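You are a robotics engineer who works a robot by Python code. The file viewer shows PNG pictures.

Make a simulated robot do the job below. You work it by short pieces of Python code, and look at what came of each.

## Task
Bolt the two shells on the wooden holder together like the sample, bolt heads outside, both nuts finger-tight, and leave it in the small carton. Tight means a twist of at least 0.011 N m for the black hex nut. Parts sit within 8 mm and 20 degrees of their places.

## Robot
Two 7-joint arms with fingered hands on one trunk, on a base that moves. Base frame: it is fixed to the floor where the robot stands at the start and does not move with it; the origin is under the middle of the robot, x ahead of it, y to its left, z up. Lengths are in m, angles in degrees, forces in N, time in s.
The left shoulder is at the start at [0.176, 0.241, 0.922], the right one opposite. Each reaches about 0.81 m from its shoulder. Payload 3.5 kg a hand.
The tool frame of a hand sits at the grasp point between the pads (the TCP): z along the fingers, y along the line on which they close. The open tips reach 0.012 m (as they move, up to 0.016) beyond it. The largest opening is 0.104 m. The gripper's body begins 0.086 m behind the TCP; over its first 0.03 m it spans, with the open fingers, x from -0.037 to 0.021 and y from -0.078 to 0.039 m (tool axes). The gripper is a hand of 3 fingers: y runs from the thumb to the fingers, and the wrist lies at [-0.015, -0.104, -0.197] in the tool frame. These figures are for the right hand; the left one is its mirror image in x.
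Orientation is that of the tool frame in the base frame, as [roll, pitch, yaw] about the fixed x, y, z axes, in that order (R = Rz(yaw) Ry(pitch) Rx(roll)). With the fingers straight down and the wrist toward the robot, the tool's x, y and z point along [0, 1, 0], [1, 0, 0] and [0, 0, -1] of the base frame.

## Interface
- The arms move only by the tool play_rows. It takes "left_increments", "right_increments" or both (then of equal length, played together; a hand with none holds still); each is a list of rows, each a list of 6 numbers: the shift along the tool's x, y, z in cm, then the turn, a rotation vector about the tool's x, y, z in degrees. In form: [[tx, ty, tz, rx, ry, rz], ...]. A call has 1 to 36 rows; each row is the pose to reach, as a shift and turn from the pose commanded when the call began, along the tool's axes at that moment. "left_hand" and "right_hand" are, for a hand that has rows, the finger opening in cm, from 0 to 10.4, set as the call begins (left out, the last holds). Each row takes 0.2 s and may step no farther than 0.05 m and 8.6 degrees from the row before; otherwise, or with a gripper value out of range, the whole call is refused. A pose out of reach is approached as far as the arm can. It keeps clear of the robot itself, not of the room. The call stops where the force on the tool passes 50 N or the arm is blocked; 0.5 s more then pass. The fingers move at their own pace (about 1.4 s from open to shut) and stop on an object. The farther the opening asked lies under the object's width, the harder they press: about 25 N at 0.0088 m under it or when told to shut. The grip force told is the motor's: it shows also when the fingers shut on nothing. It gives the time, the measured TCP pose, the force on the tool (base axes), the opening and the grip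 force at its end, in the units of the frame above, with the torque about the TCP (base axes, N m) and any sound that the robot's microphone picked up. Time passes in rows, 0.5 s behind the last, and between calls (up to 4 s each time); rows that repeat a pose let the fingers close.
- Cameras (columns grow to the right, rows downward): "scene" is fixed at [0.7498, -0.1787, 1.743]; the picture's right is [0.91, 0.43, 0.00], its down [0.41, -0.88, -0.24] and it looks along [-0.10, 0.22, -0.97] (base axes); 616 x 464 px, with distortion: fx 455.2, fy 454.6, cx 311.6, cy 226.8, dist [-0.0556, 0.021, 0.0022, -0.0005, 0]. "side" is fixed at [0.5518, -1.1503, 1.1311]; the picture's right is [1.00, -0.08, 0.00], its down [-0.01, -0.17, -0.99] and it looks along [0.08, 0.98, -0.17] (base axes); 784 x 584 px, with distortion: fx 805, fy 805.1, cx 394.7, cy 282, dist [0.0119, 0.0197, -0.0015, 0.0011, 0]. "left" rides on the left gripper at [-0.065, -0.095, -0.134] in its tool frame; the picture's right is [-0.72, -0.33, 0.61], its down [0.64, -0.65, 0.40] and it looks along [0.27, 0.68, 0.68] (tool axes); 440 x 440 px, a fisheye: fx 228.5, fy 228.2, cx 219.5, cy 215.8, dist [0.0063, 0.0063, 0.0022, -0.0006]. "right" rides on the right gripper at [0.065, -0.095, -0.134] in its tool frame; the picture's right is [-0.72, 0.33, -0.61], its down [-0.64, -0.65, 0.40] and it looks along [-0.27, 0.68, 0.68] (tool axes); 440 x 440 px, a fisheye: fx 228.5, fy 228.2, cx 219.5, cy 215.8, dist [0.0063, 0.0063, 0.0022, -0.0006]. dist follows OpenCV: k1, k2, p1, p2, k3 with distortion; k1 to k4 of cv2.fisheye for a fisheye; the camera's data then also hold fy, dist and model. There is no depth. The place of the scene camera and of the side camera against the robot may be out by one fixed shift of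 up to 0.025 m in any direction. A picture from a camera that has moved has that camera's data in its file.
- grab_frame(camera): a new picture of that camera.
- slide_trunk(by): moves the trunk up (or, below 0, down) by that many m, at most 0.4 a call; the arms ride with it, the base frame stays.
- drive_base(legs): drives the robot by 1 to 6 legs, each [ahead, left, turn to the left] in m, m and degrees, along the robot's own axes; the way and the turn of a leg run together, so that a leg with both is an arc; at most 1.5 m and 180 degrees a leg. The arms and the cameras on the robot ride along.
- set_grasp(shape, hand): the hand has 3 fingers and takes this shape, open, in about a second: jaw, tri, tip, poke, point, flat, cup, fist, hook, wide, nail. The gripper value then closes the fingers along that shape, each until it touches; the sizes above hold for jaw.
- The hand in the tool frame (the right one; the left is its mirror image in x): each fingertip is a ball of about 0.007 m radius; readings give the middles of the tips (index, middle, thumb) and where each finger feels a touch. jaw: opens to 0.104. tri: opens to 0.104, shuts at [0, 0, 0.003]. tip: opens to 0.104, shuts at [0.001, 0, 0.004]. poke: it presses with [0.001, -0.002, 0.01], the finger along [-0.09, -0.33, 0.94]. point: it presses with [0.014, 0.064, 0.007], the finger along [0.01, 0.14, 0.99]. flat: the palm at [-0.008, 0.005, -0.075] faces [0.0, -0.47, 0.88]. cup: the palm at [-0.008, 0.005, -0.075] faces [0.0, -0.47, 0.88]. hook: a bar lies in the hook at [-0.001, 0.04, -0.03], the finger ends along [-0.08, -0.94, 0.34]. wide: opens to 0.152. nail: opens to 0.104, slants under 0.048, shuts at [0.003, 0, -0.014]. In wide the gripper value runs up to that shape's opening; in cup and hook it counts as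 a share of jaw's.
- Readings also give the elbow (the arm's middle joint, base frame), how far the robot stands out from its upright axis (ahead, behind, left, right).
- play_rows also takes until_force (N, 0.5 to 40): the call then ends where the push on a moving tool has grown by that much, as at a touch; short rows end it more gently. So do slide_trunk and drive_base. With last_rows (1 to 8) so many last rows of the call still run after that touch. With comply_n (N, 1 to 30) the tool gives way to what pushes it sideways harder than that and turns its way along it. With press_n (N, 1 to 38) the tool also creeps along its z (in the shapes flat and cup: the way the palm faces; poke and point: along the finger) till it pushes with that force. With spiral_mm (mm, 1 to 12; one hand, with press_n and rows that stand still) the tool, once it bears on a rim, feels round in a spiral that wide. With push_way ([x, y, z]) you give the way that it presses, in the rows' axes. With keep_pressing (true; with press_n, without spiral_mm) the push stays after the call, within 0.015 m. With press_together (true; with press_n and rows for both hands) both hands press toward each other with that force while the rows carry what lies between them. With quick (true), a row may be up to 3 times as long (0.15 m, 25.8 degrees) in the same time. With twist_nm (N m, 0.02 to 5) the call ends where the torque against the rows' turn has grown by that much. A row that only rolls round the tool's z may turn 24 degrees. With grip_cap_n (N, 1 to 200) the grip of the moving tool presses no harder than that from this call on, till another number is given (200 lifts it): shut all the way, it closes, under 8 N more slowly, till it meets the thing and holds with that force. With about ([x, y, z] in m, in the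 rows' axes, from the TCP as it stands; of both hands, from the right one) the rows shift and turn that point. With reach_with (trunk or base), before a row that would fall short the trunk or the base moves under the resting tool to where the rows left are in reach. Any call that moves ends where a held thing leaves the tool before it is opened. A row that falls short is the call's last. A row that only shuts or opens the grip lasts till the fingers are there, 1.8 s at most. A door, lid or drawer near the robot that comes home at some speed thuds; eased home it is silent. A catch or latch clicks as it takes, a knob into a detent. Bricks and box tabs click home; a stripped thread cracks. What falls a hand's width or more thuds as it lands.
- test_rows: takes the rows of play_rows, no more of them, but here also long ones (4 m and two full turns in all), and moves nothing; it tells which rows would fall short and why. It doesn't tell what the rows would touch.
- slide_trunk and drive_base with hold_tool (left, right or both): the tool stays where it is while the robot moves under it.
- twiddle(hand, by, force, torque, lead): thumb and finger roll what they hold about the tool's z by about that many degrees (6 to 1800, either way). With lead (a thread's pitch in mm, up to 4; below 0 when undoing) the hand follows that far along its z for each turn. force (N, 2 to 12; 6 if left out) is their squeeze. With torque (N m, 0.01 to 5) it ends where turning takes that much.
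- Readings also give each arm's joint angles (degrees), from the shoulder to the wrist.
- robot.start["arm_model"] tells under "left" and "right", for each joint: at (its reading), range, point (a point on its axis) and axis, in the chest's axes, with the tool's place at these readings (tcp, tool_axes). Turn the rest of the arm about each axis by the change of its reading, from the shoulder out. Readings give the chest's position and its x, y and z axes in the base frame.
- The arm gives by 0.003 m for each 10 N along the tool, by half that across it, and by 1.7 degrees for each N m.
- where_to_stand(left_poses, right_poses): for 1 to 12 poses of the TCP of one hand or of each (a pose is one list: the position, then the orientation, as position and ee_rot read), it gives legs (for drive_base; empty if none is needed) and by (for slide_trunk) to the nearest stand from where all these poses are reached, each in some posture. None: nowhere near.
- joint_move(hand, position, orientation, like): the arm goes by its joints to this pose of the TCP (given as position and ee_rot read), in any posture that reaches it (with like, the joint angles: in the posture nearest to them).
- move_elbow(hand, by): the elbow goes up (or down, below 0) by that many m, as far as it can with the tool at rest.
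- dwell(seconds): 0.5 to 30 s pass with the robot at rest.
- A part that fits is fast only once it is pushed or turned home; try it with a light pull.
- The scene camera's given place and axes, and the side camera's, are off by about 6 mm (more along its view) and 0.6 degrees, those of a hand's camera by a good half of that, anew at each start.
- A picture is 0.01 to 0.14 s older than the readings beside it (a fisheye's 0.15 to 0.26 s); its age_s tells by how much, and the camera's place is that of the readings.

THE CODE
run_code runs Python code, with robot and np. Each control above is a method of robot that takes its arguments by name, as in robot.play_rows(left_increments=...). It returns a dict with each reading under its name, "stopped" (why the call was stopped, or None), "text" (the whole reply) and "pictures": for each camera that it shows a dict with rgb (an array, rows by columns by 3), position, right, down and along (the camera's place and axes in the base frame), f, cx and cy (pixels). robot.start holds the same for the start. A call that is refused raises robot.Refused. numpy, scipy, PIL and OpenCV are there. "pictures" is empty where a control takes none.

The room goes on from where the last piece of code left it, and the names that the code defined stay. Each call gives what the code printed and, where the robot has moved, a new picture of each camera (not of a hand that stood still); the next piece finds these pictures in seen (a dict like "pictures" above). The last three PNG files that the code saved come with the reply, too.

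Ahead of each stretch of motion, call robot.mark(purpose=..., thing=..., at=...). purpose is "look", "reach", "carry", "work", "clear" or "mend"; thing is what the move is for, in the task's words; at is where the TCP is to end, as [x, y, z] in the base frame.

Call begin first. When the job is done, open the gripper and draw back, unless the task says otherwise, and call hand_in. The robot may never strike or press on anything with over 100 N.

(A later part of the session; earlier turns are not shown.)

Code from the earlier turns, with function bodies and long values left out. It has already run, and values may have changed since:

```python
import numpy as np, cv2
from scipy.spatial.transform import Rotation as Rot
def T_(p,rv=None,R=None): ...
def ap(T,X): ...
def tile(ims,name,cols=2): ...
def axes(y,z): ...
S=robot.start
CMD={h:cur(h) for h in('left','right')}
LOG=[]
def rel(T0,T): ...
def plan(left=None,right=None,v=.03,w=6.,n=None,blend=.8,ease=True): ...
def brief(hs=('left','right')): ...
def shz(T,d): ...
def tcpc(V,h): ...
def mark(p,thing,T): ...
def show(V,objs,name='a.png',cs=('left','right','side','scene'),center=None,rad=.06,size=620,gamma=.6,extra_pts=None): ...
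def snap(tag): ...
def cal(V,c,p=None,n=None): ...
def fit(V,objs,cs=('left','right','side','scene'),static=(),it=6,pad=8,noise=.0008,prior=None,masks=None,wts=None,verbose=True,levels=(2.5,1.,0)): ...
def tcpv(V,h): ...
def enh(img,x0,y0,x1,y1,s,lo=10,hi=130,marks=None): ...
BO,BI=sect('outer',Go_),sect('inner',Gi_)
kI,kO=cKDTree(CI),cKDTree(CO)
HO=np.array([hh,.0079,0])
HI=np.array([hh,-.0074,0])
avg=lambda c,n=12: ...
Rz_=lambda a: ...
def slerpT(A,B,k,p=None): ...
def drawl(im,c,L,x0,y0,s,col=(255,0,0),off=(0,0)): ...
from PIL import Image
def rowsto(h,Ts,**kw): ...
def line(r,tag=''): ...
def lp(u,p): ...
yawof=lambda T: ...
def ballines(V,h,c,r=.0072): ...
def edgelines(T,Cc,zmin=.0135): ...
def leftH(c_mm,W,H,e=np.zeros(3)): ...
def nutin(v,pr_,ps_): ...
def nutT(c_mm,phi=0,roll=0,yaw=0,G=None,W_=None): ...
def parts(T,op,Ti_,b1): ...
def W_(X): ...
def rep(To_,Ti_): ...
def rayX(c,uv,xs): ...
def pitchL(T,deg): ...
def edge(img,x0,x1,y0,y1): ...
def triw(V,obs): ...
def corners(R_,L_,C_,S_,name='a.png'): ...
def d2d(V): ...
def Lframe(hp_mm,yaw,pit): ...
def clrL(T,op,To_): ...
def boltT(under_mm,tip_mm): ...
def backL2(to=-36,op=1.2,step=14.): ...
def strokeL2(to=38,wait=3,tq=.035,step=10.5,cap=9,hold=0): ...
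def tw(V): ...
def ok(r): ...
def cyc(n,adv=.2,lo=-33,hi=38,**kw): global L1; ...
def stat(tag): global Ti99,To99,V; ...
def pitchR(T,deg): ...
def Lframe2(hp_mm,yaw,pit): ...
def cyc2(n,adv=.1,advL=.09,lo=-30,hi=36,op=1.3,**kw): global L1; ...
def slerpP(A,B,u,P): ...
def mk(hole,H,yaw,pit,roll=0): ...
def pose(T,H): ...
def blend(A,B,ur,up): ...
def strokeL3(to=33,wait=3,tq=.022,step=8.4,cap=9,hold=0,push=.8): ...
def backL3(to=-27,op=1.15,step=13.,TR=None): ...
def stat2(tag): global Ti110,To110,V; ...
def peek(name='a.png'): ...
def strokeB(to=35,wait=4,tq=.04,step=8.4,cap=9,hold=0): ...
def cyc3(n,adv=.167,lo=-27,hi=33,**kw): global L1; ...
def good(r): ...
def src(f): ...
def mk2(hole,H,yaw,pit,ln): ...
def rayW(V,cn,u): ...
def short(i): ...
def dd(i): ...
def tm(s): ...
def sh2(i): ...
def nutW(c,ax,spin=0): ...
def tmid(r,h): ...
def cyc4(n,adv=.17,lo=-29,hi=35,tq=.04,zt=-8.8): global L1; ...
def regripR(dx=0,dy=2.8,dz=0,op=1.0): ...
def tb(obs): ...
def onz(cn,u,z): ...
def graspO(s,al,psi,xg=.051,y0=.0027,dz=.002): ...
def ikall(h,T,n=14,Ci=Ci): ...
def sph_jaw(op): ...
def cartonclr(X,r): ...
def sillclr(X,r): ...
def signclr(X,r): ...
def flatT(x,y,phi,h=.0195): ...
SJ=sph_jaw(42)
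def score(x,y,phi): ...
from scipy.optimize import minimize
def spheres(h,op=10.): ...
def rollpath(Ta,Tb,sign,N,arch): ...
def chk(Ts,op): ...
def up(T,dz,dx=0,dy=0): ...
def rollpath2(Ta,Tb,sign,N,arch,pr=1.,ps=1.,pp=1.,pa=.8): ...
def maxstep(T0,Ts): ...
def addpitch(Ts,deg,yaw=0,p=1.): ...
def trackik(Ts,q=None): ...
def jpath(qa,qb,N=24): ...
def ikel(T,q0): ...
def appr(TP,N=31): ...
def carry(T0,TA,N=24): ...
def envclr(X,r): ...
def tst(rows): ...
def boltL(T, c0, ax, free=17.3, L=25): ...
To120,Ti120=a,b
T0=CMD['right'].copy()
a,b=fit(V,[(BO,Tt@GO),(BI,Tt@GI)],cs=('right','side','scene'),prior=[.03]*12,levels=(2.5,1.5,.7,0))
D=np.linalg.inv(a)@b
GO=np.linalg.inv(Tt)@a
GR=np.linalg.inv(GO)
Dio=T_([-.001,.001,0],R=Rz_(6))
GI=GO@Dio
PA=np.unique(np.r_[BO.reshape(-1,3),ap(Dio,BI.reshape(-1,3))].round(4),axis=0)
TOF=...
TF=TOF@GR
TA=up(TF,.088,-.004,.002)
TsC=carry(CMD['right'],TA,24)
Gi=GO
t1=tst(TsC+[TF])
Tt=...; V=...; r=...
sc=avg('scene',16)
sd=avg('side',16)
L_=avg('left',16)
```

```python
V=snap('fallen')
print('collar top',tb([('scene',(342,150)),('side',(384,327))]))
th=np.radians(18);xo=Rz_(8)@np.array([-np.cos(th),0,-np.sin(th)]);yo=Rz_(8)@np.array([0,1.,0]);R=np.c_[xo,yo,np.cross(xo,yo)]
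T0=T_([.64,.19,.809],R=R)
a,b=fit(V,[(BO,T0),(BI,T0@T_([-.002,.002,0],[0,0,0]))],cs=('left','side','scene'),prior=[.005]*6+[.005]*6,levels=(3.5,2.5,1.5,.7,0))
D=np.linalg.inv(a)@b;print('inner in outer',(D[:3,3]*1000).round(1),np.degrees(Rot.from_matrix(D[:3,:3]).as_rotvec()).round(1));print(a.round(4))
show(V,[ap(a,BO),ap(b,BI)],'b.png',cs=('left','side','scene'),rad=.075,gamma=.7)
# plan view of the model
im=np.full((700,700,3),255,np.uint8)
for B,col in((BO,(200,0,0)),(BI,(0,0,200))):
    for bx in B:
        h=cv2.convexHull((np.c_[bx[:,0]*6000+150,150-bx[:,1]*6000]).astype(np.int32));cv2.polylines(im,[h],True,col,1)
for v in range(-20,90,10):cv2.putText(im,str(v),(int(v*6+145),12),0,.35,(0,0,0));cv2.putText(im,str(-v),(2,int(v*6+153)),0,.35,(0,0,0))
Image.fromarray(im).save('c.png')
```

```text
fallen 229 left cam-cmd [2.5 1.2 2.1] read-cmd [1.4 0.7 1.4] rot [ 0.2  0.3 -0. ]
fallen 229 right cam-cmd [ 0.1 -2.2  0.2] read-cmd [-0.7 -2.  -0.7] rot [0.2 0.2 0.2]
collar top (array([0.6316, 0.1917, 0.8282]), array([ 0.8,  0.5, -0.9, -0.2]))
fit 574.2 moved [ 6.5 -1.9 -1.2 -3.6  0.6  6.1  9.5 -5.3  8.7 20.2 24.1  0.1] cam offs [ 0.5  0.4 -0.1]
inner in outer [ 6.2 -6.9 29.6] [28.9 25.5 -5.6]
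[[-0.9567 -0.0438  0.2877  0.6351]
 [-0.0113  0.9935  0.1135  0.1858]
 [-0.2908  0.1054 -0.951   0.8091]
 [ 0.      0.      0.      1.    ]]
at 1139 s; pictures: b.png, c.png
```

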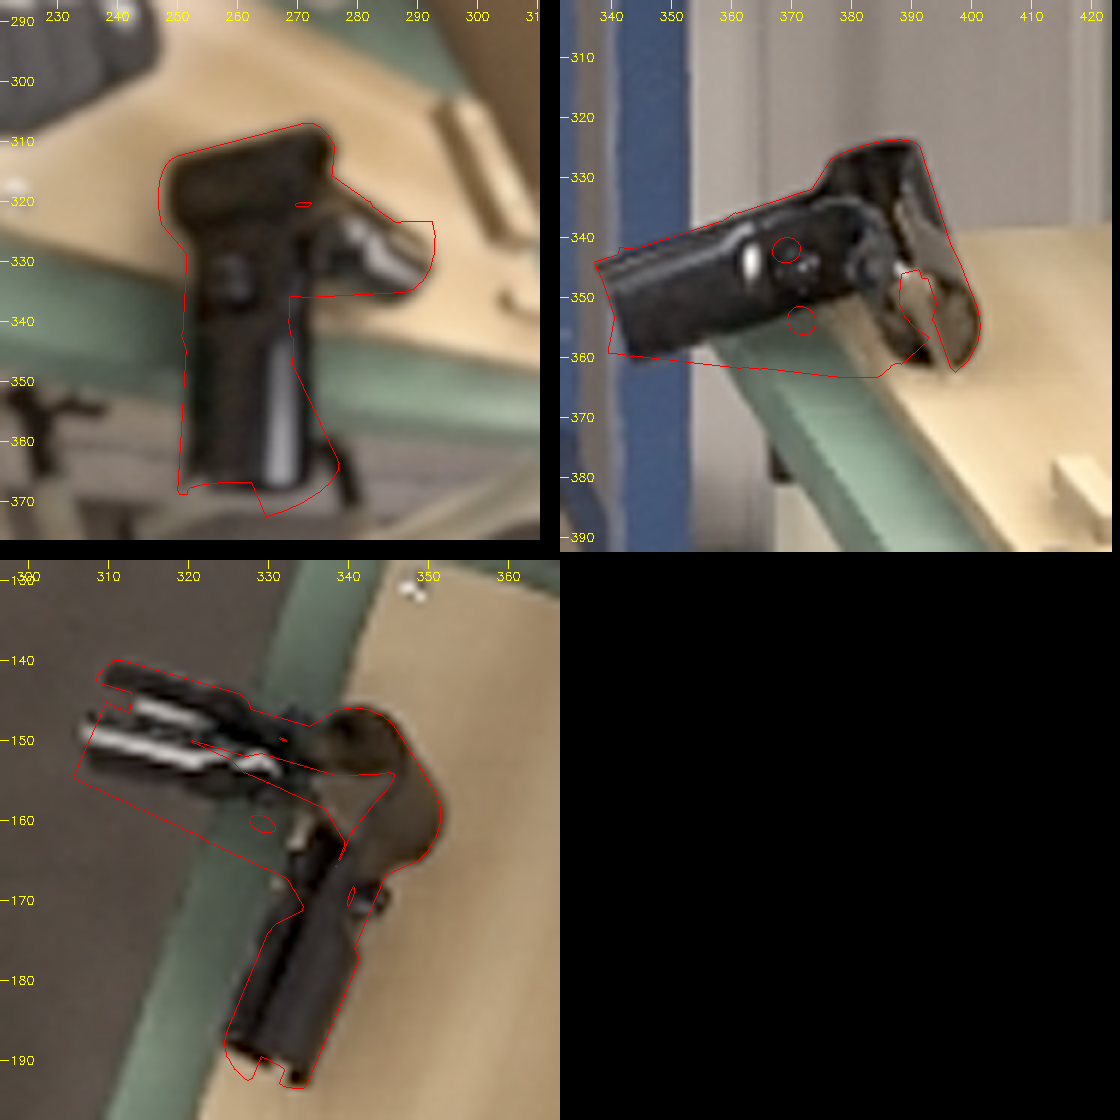

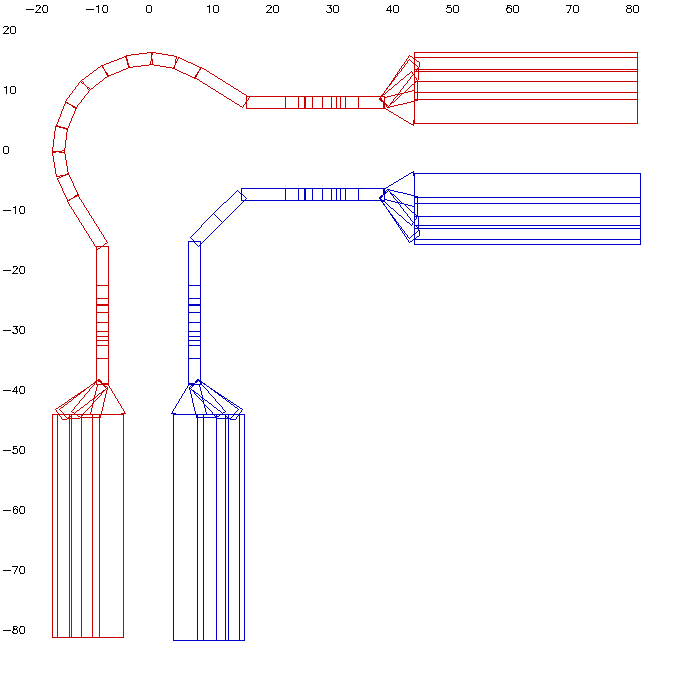

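```python
BA=np.r_[BO,ap(T_([-.002,.002,0],[0,0,0]),BI)]
a1,=fit(V,[(BA,a)],cs=('left','side','scene'),prior=[.005]*6,levels=(2.5,1.5,.7,0));print(a1.round(4))
a,b=fit(V,[(BO,a1),(BI,a1@T_([-.002,.002,0],[0,0,0]))],cs=('left','side','scene'),prior=[.05]*6+[.08]*6,levels=(1,.5,0))
def relrep(a,b):
    D=np.linalg.inv(a)@b;print('inner in outer',(D[:3,3]*1000).round(1),np.degrees(Rot.from_matrix(D[:3,:3]).as_rotvec()).round(1))
    for nm,ho,hi,ax in(('bolt 2',HO,HI,np.array([0,-1.,0])),('bolt 1',np.array([-HO[1],-HO[0],0]),np.array([-HI[1],-HI[0],0]),np.array([1.,0,0]))):
        d=ap(D,hi)-ho;print('  ',nm,'hole to hole',(d*1000).round(1),'angle',np.degrees(np.arccos(d@ax/np.linalg.norm(d))).round(1))
relrep(a,b);print(a.round(4))
show(V,[ap(a,BO),ap(b,BI)],'b.png',cs=('left','side','scene'),rad=.075,gamma=.7)
def vol(B):
    from scipy.spatial import ConvexHull
    v=np.array([ConvexHull(x).volume for x in B]);return v.sum(),(B.mean(1)*v[:,None]).sum(0)/v.sum()
vo,co=vol(BO);vi,ci=vol(BI);print(vo*7850,co*1000,vi*7850,ci*1000)
CM=(vo*co+vi*ci+1.2e-6*2*np.array([.014,-.014,0]))/(vo+vi+2.4e-6);print('CoM',CM*1000,ap(a,CM))
for nm,T,B in(('outer',a,BO),('inner',b,BI)):
    P=ap(T,B.reshape(-1,3));on=P[:,0]>.608+(.2645-P[:,1])*.128;k=P[on][:,2].argmin();print(nm,'lowest over holder',P[on][k].round(4))
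print('holder edge x at y=.17',.608+(.2645-.17)*.128,'table edge',.585+(.27-.17)*.124)
```

```text
fit 486.0 moved [-0.3 -0.2 -0.1  0.8 -0.5 -0.7] cam offs [ 0.2  0.4 -0.4]
[[-0.953  -0.0514  0.2984  0.6352]
 [-0.0233  0.995   0.0969  0.1859]
 [-0.3019  0.0854 -0.9495  0.8092]
 [ 0.      0.      0.      1.    ]]
fit 485.6 moved [ 0.3  0.4  0.3 -0.9  0.6  0.7 -0.8 -1.5  1.   0.2 -1.3 -1.3] cam offs [ 0.3  0.5 -0.6]
inner in outer [-2.2  0.9  0.2] [ 1.3 -2.2 -2.3]
   bolt 2 hole to hole [ -2.6 -15.5   1.1] angle 10.3
   bolt 1 hole to hole [11.9  0.6 -0.1] angle 3.2
[[-0.9573 -0.0434  0.2858  0.6352]
 [-0.011   0.9934  0.1141  0.1861]
 [-0.2888  0.1061 -0.9515  0.8089]
 [ 0.      0.      0.      1.    ]]
0.10718446683126155 [ 11.65885499 -11.65885499   0.        ] 0.07744704263835026 [ 29.03878655 -29.03878655   0.        ]
CoM [ 18.49092439 -18.49092439   0.        ] [0.61826123 0.16757037 0.80159938]
outer lowest over holder [0.6482 0.1072 0.7873]
inner lowest over holder [0.6213 0.179  0.7876]
holder edge x at y=.17 0.620096 table edge 0.5973999999999999
at 1139 s; pictures: b.png
```

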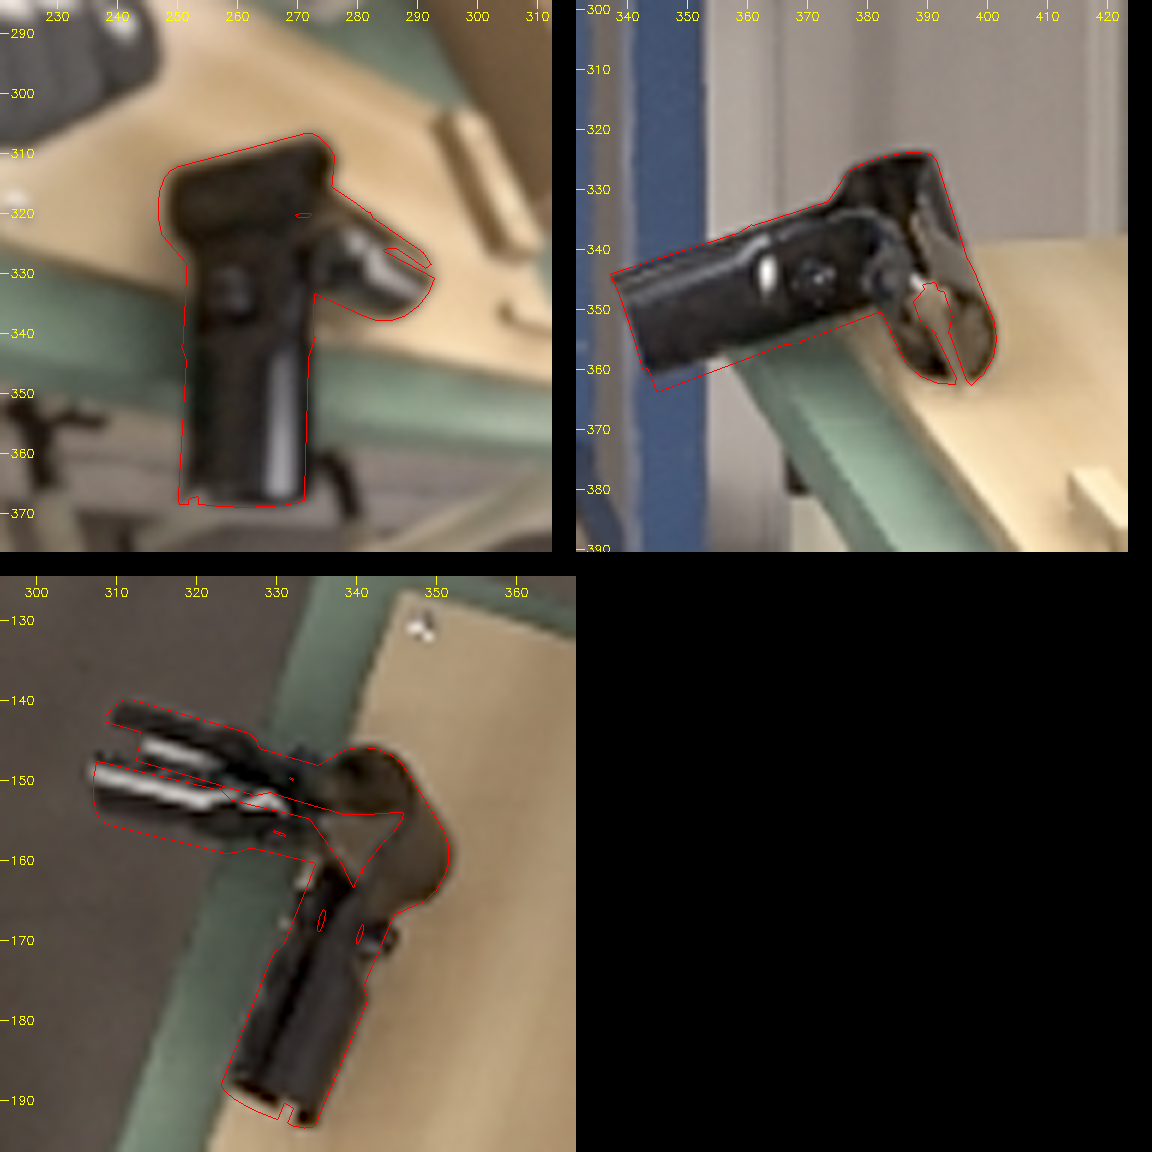

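```python
To130,Ti130=a,b
def collarG(tilt=15,depth=15,rad=14.3):
    out=np.array([-1,1,0])/np.sqrt(2);dn=np.array([0,0,1.]);t=np.radians(tilt)
    z=dn*np.cos(t)-out*np.sin(t);R=axes(out,z)
    return T_(out*rad/1000+dn*(depth-20)/1000-.0033*z+.001*R[:,0],R=R)
GC=collarG();TG=To130@GC;print(TG.round(3))
axO=To130[:3,2];THov=up(TG,*(-axO*.040)[[2,0,1]])
s14=sph_jaw(14)
def clrA(T,op,To_,Ti_):
    s=sph_jaw(op);X=ap(T,s[:,:3]);o=[]
    for k_,Tt_ in((kO,To_),(kI,Ti_)):
        d=(k_.query(ap(np.linalg.inv(Tt_),X))[0]-s[:,3])*1000;o+=[round(d[:42].min(),1),round(d[42:70].min(),1)]
    return o
for u in(1,.6,.4,.2,0):print(u,clrA(up(TG,*(-axO*.04*u)[[2,0,1]]),14,To130,Ti130))
print('shut',clrA(TG,1,To130,Ti130))
mid=slerpT(CMD['right'],THov,.5,np.array([.735,-.01,.915]))
Pn=plan(right=[mid,THov],v=.032,w=6)['right'];print(len(Pn),[min(envclr(ap(T,s14[:,:3]),s14[:,3])) for T in Pn])
TFc=T_([.86,-.14,.81],R=TG[:3,:3]);t1=tst(Pn+[TG,up(TG,.09),up(TFc,.09),TFc]);print(t1)
if 'every row' in t1:
    mark('mend','the bolted shells',TG)
    r=rowsto('right',Pn,right_hand=1.4);line(r);brief(['right'])
    V=snap('over collar')
    a,b=fit(V,[(BO,To130),(BI,Ti130)],prior=[.05]*6+[.08]*6,levels=(1.5,.7,0));relrep(a,b);print(np.round(rel(To130,a),2))
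    show(V,[ap(a,BO),ap(b,BI)],'b.png',rad=.075,gamma=.7)
```

```text
[[-0.708  0.698  0.109  0.642]
 [ 0.695  0.716 -0.074  0.197]
 [-0.129  0.024 -0.991  0.821]
 [ 0.     0.     0.     1.   ]]
1 [np.float64(17.1), np.float64(24.3), np.float64(41.3), np.float64(29.7)]
0.6 [np.float64(6.2), np.float64(10.9), np.float64(34.8), np.float64(15.5)]
0.4 [np.float64(5.3), np.float64(6.4), np.float64(33.6), np.float64(9.6)]
0.2 [np.float64(5.3), np.float64(5.0), np.float64(33.5), np.float64(6.0)]
0 [np.float64(5.3), np.float64(4.0), np.float64(33.3), np.float64(4.3)]
shut [np.float64(-0.7), np.float64(-0.1), np.float64(27.1), np.float64(9.4)]
18 [46, 52, 62, 55, 51, 55, 67, 73, 67, 65, 69, 77, 86, 80, 73, 67, 63, 61]
every row is in reach
t 1142.6
  + right joints allow a turn about the tool's z of : [60.0, -120.0]
 1142.6 FL [0.5, -0.4, 0.6] FR [0.4, -0.2, -0.4] g 0.1 0.0 L None R None
right pos [0.6294, 0.1905, 0.8588] rot [178.7, 7.1, 135.7] F [0.4, -0.2, -0.4] M [0.0, -0.03, 0.04] open 0.0149 grip 0.0 
   tips [[0.006, 0.0149, 0.0044], [-0.0104, 0.0141, 0.0037], [0.0007, -0.0144, 0.0021]] q [76.3, 6.7, -87.7, 111.0, 35.8, -74.7, 44.5] err(tool mm,deg) [-0.3 -1.9  0.1  0.   0.3 -0.2]
over collar 230 left cam-cmd [2.5 1.2 2.1] read-cmd [1.4 0.7 1.4] rot [ 0.2  0.3 -0. ]
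over collar 230 right cam-cmd [-1.2 -0.6  0. ] read-cmd [-1.1 -1.6 -0.1] rot [-0.2  0.3 -0.1]
fit 893.0 moved [ 0.4 -1.4  0.6 -3.8 -0.8  1.6  0.3  1.3  1.9  1.4 -1.6  0.1] cam offs [-0.1  0.1 -0.4  0.1 -0.7  0.1]
inner in outer [-1.8  3.9  2.9] [ 7.  -3.1 -4.2]
   bolt 2 hole to hole [ -2.5 -13.5   3.3] angle 17.1
   bolt 1 hole to hole [11.4  3.6 -0.4] angle 17.7
[-0.   -0.19 -0.04 -4.33 -0.88  1.88]
at 1143 s; pictures: scene, right, side, b.png
```

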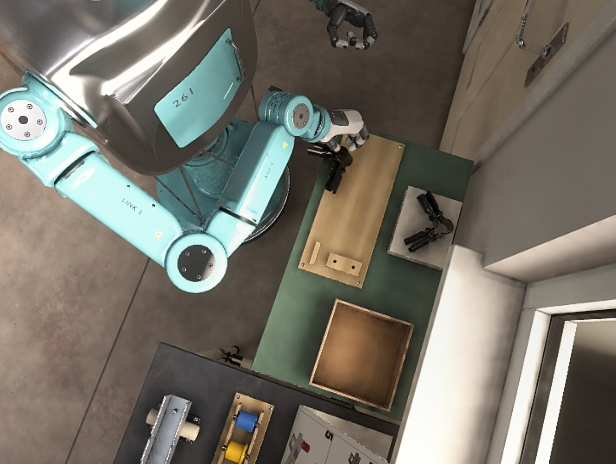

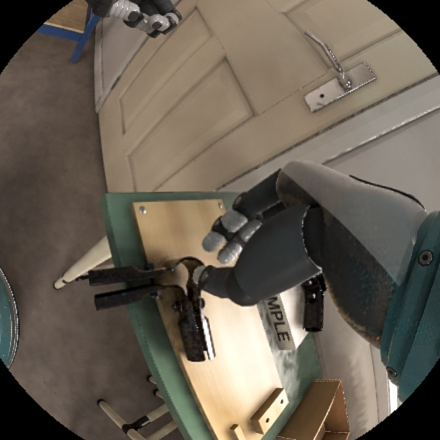

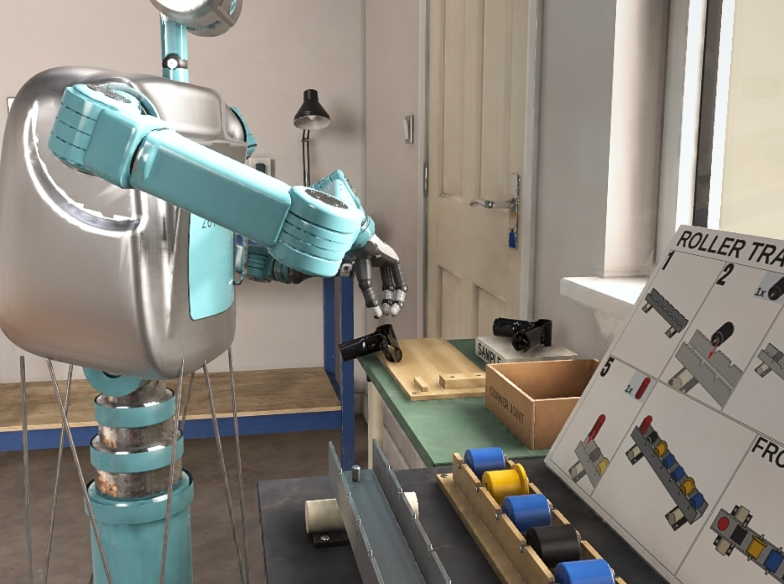

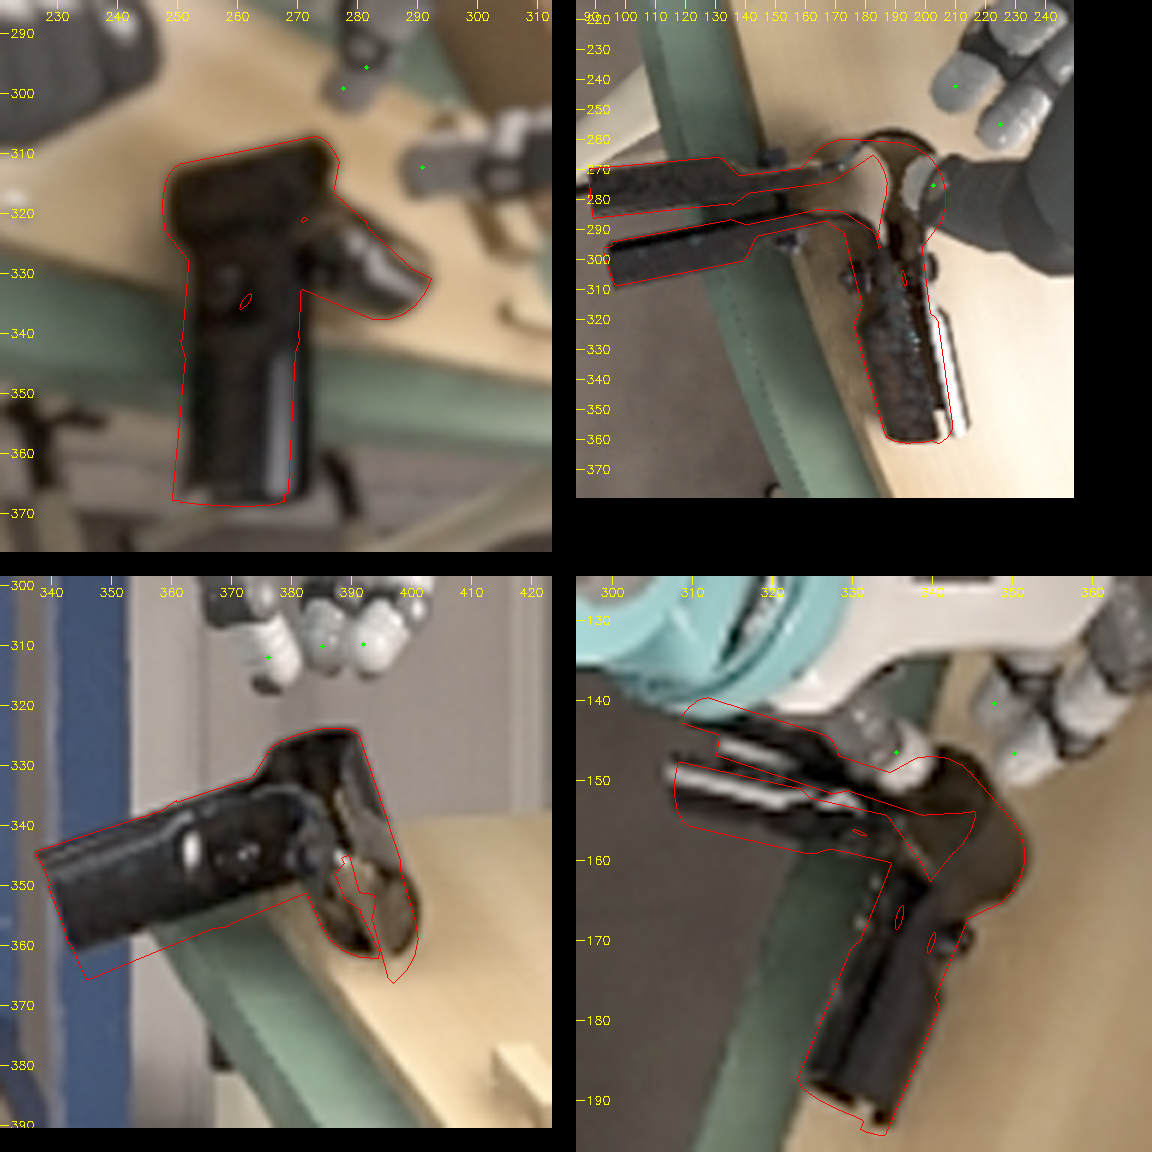

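```python
for k in('left','right'):V.pop(('n',k),None)
def rim(T,z=-.02):
    return [ap(T,np.array([[r_*np.cos(t),r_*np.sin(t),z] for t in np.radians(np.linspace(60,210,16))])) for r_ in(.0142,.0162)]
R_=avg('right',20);sd=avg('side',12);L_=avg('left',12)
Ls=rim(To130)+rim(To130,.02)[1:]
im=enh(R_,150,238,230,308,11,0,200);im2=enh(sd,362,302,404,344,18,0,200);im3=enh(L_,240,292,300,334,13,0,200)
tile([im.copy(),drawl(im,cal(V,'right'),Ls,150,238,11),drawl(im2,cal(V,'side'),Ls,362,302,18),drawl(im3,cal(V,'left'),Ls,240,292,13)],'a.png',2)
Tt=tcpc(V,'right');print('tips in outer frame',(ap(np.linalg.inv(To130)@Tt,np.array(S['right_fingertips']))*1000).round(1))
```

```text
tips in outer frame [[-14.   24.5 -40.6]
 [-25.2  12.5 -41.4]
 [  1.8   1.1 -50.3]]
at 1143 s; pictures: a.png
```

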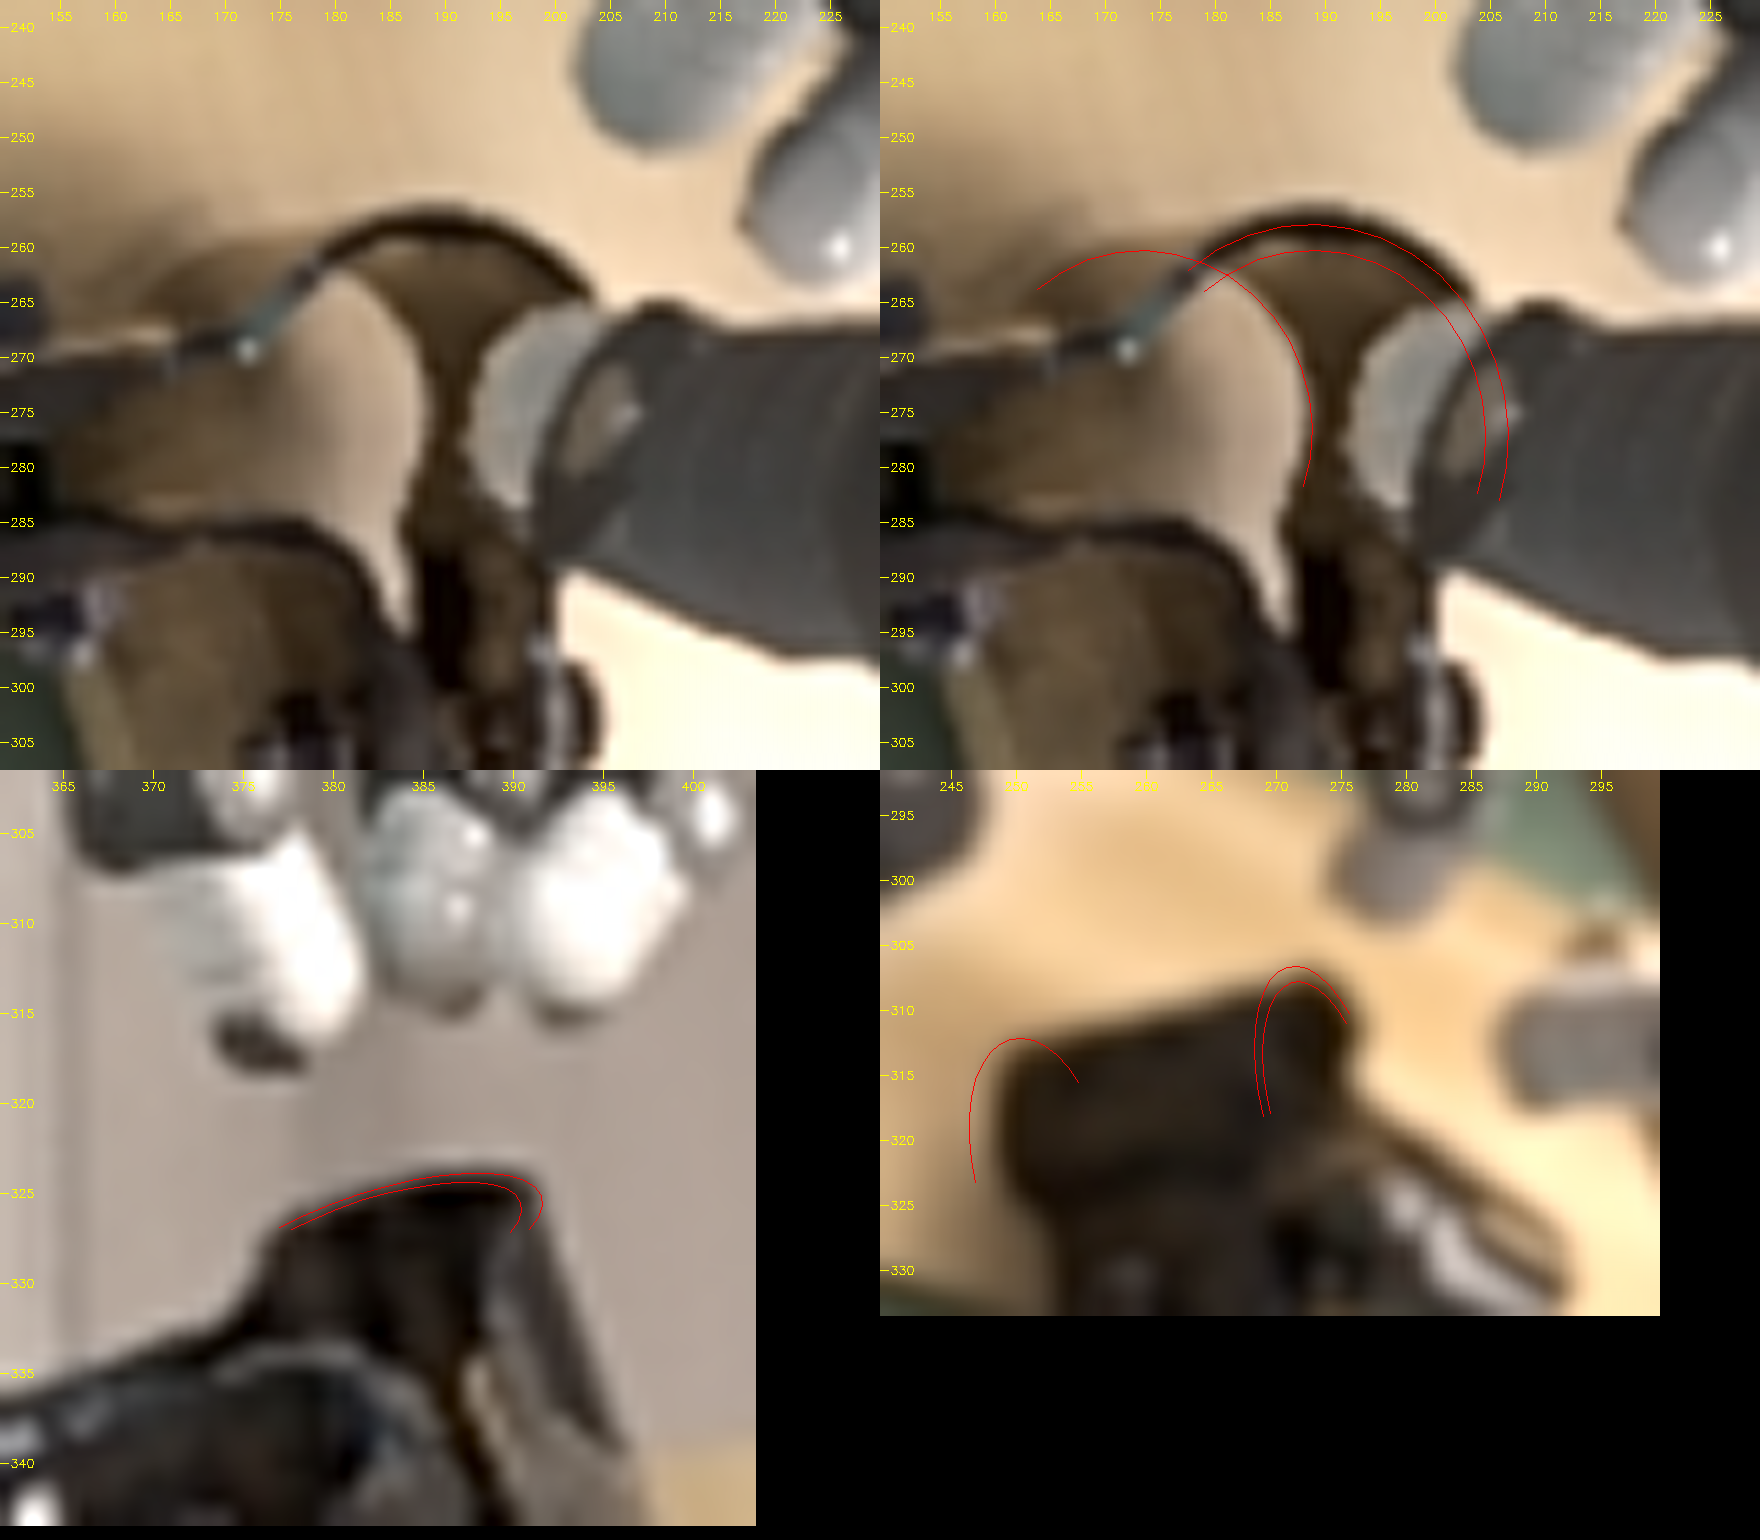

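```python
TG2=up(TG,*(axO*.002+[.001,.001,0])[[2,0,1]])
mark('mend','the bolted shells',TG2)
r=rowsto('right',[slerpT(CMD['right'],TG2,u) for u in(.12,.3,.5,.68,.84,.95,1)],until_force=3);line(r);print(r['stopped'])
V=snap('in collar');Tt=tcpc(V,'right');print('tips in outer frame',(ap(np.linalg.inv(To130)@Tt,np.array(S['right_fingertips']))*1000).round(1))
show(V,[ap(To130,BO),ap(Ti130,BI)],'b.png',rad=.06,gamma=.7)
```

```text
t 1144.8
  + right joints allow a turn about the tool's z of : [70.0, -110.0]
 1144.8 FL [-0.5, 0.2, -0.3] FR [-0.9, 0.7, 0.1] g 0.1 0.0 L None R None
None
in collar 231 left cam-cmd [2.5 1.2 2.1] read-cmd [1.4 0.7 1.4] rot [ 0.2  0.3 -0. ]
in collar 231 right cam-cmd [-2.2 -2.2  0.5] read-cmd [-1.9 -2.8  0.7] rot [-0.1  0.2  0. ]
tips in outer frame [[-14.1  24.    0.9]
 [-25.3  12.    0.1]
 [  1.7   0.7  -8.8]]
at 1145 s; pictures: scene, right, side, b.png
```

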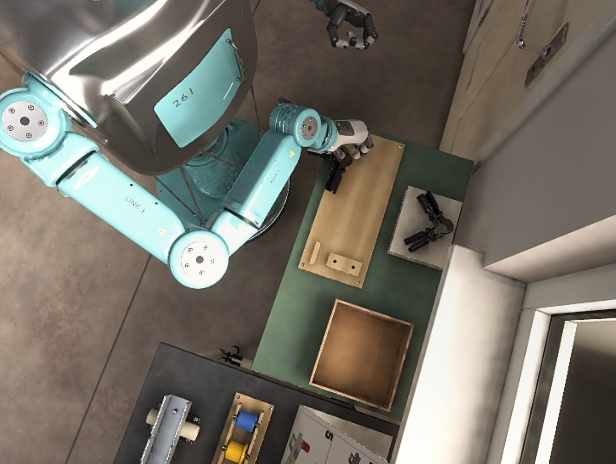

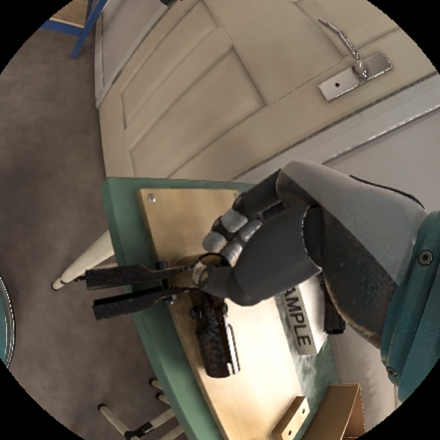

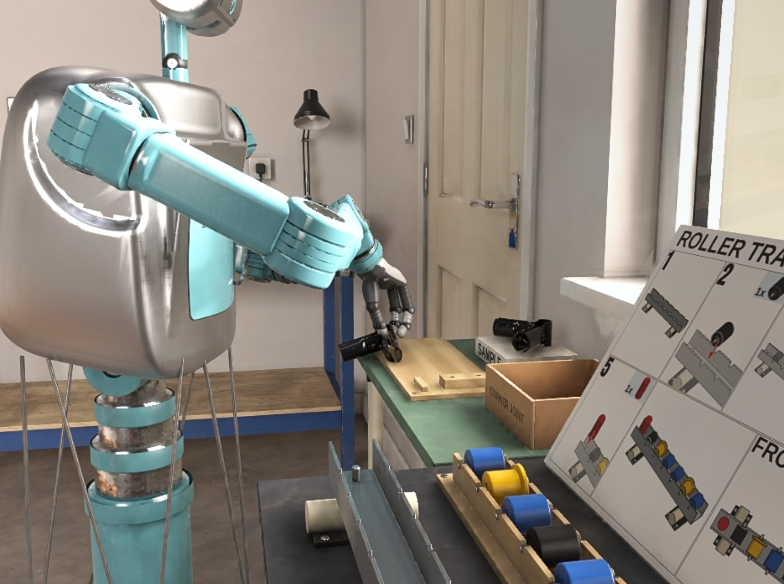

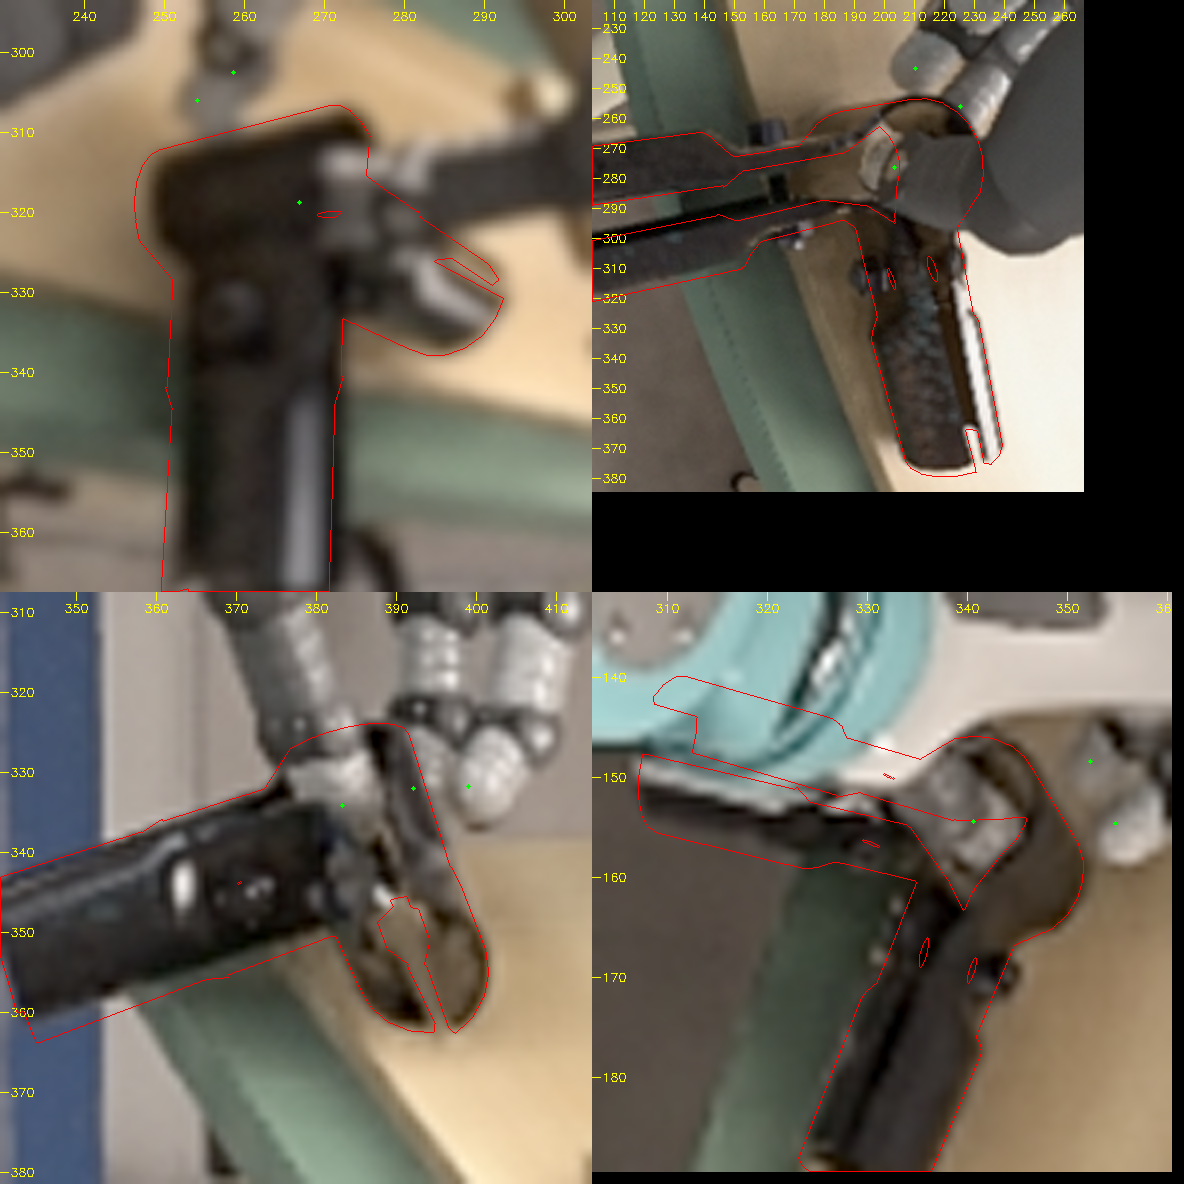

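```python
T=shz(CMD['right'],[0,.0012,0])
r=rowsto('right',[slerpT(CMD['right'],T,u) for u in(.5,1,1,1,1,1)],right_hand=0,grip_cap_n=20);line(r);print(S['right_opening'],S['right_fingertips'])
V=snap('collar pinched');Tt=tcpc(V,'right')
a,=fit(V,[(BA,To130)],cs=('left','side','scene'),prior=[.02]*6,levels=(1.5,.7,0));print(np.round(rel(To130,a),2))
print('tips in outer frame',(ap(np.linalg.inv(a)@Tt,np.array(S['right_fingertips']))*1000).round(1))
show(V,[ap(a,BA)],'b.png',rad=.06,gamma=.7)
```

```text
t 1146.9
  + left_mean force : [0.21, 0.04, 0.11]
  + right_mean force : [-0.24, 0.1, -0.06]
  + right_touch : [[0.0031, 0.0003, 0.0044], [-0.0086, -0.001, 0.0064], [-0.0005, -0.0019, 0.0024]]
  + right joints allow a turn about the tool's z of : [70.0, -110.0]
 1146.9 FL [0.21, 0.04, 0.11] FR [-0.24, 0.1, -0.06] g 0.1 18.9 L None R [[3, 0, 4], [-9, -1, 6], [0, -2, 2]]
0.0001 [[0.0033, 0.005, 0.0034], [-0.0117, 0.0036, 0.0034], [-0.0005, -0.0056, 0.0026]]
collar pinched 232 left cam-cmd [2.6 1.2 2.1] read-cmd [1.5 0.7 1.4] rot [ 0.2  0.3 -0. ]
collar pinched 232 right cam-cmd [-0.6 -2.5  0.1] read-cmd [-1.  -3.6  0.1] rot [-0.3  0.2  0. ]
fit 588.0 moved [ 3.4 -4.8 -3.2  4.3  0.2  1.2] cam offs [-0.8 -0.3  0. ]
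[ 0.3  -0.53 -0.17  4.92  0.28  1.41]
tips in outer frame [[-14.2  21.5  -1.7]
 [-24.1  10.2  -1. ]
 [-10.   11.4  -4.2]]
at 1147 s; pictures: scene, right, side, b.png
```

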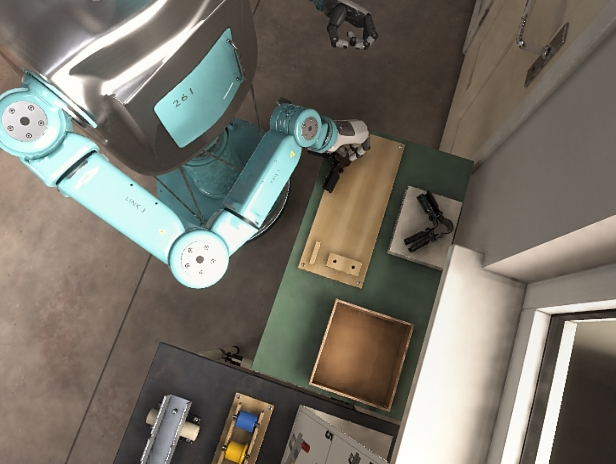

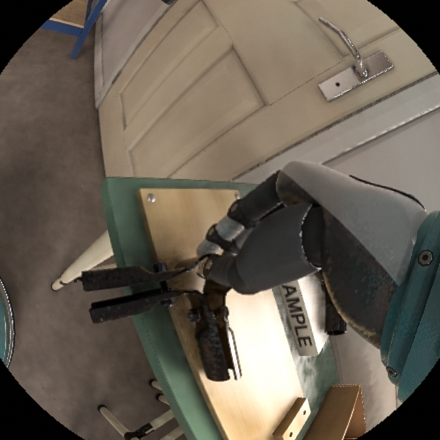

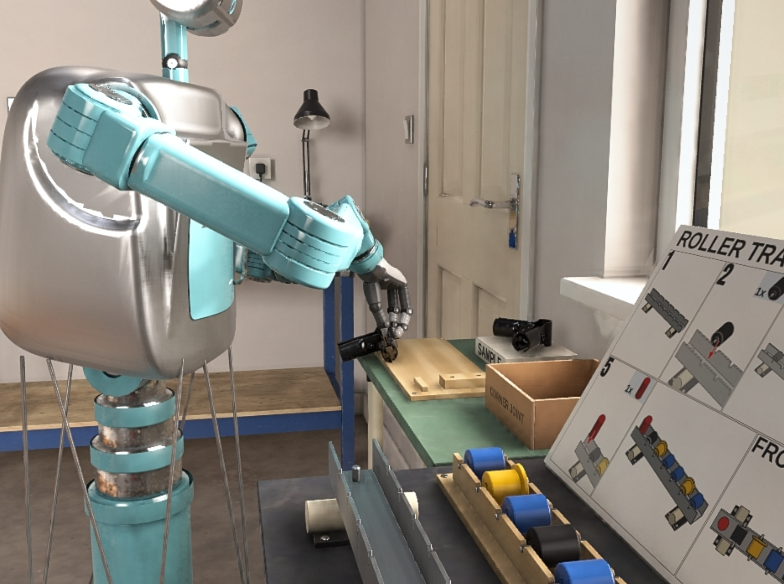

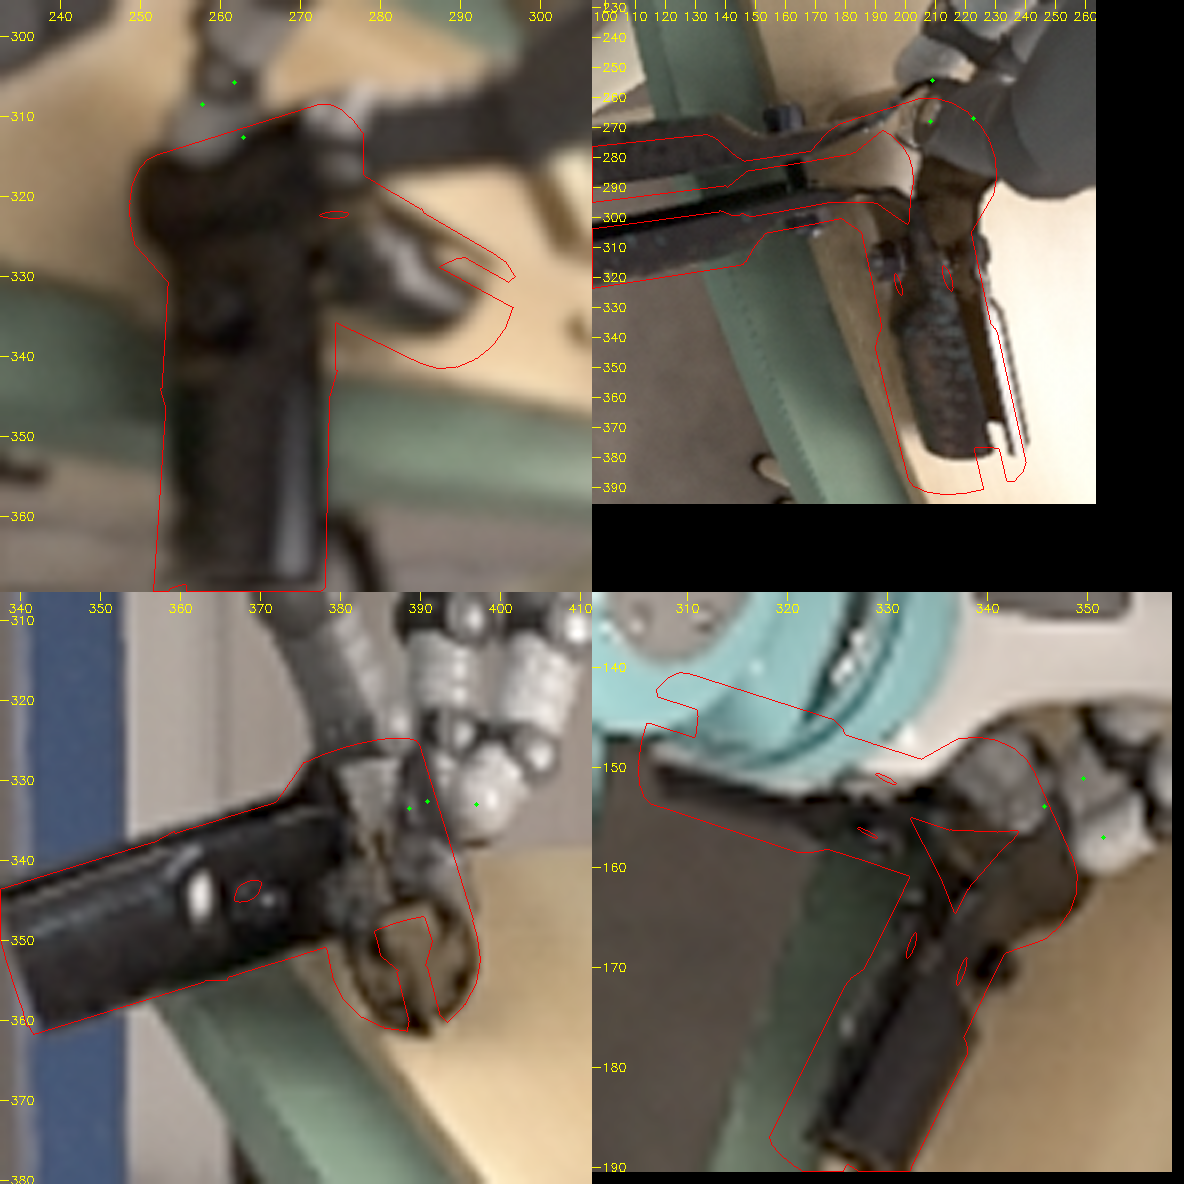

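```python
T0=CMD['right'].copy();Rimg0=avg('right',10)
def tiltout(T,deg):return T@T_([0,0,0],[np.radians(deg),0,0])
print('z after +10',tiltout(T0,10)[:3,2].round(2),'y',T0[:3,1].round(2))
T1=up(tiltout(T0,7),.016,.004);T2=up(tiltout(T0,12),.030,.022);T3=up(tiltout(T0,12),.033,.05)
G0=np.linalg.inv(tcpc(V,'right'))@up(To130,0,-.002,-.002)
PA=np.unique(np.r_[BO.reshape(-1,3),BI.reshape(-1,3)].round(4),axis=0)
for T in(T0,T1,T2,T3):
    X=ap(T@G0,PA);print(X[:,2].min().round(4),ap(T@G0,CM).round(3))
Pn=plan(right=[T1,T2,T3],n=11)['right'];t1=tst(Pn);print(t1)
if 'every row' in t1:
    mark('carry','the bolted shells',T3)
    r=rowsto('right',Pn+[Pn[-1]]*2);line(r);print(r['stopped'],S['right_opening'],S['right_fingertips'])
    V=snap('collar lifted');Tt=tcpc(V,'right')
    tile([enh(Rimg0,70,220,270,400,3,0,220),enh(avg('right',10),70,220,270,400,3,0,220)],'a.png',2)
    show(V,[ap(Tt@G0,BA)],'b.png',rad=.075,gamma=.7)
```

```text
z after +10 [-0.01 -0.2  -0.98] y [0.7  0.72 0.02]
0.7704 [0.617 0.168 0.802]
0.7953 [0.619 0.167 0.823]
0.8154 [0.636 0.167 0.841]
0.8184 [0.664 0.167 0.844]
every row is in reach
t 1149.7
  + left_mean force : [0.32, -0.25, 0.0]
  + right_mean force : [0.12, 0.09, -2.54]
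  + right_touch : [[0.0024, -0.0001, 0.0048], [-0.0062, -0.0002, 0.0089], [-0.0006, -0.0027, 0.0014]]
  + right joints allow a turn about the tool's z of : [60.0, -70.0]
 1149.7 FL [0.32, -0.25, 0.0] FR [0.12, 0.09, -2.54] g 0.1 20.1 L None R [[2, 0, 5], [-6, 0, 9], [-1, -3, 1]]
None 0.0001 [[0.0054, 0.0035, 0.0037], [-0.0108, 0.0029, 0.0036], [-0.0007, -0.0063, 0.0032]]
collar lifted 233 left cam-cmd [2.6 1.2 2.1] read-cmd [1.5 0.7 1.4] rot [ 0.2  0.3 -0. ]
collar lifted 233 right cam-cmd [-1.3 -1.6  1.1] read-cmd [-1.4 -2.4  1.2] rot [-0.2  0.2 -0.2]
at 1150 s; pictures: scene, right, side, a.png, b.png
```

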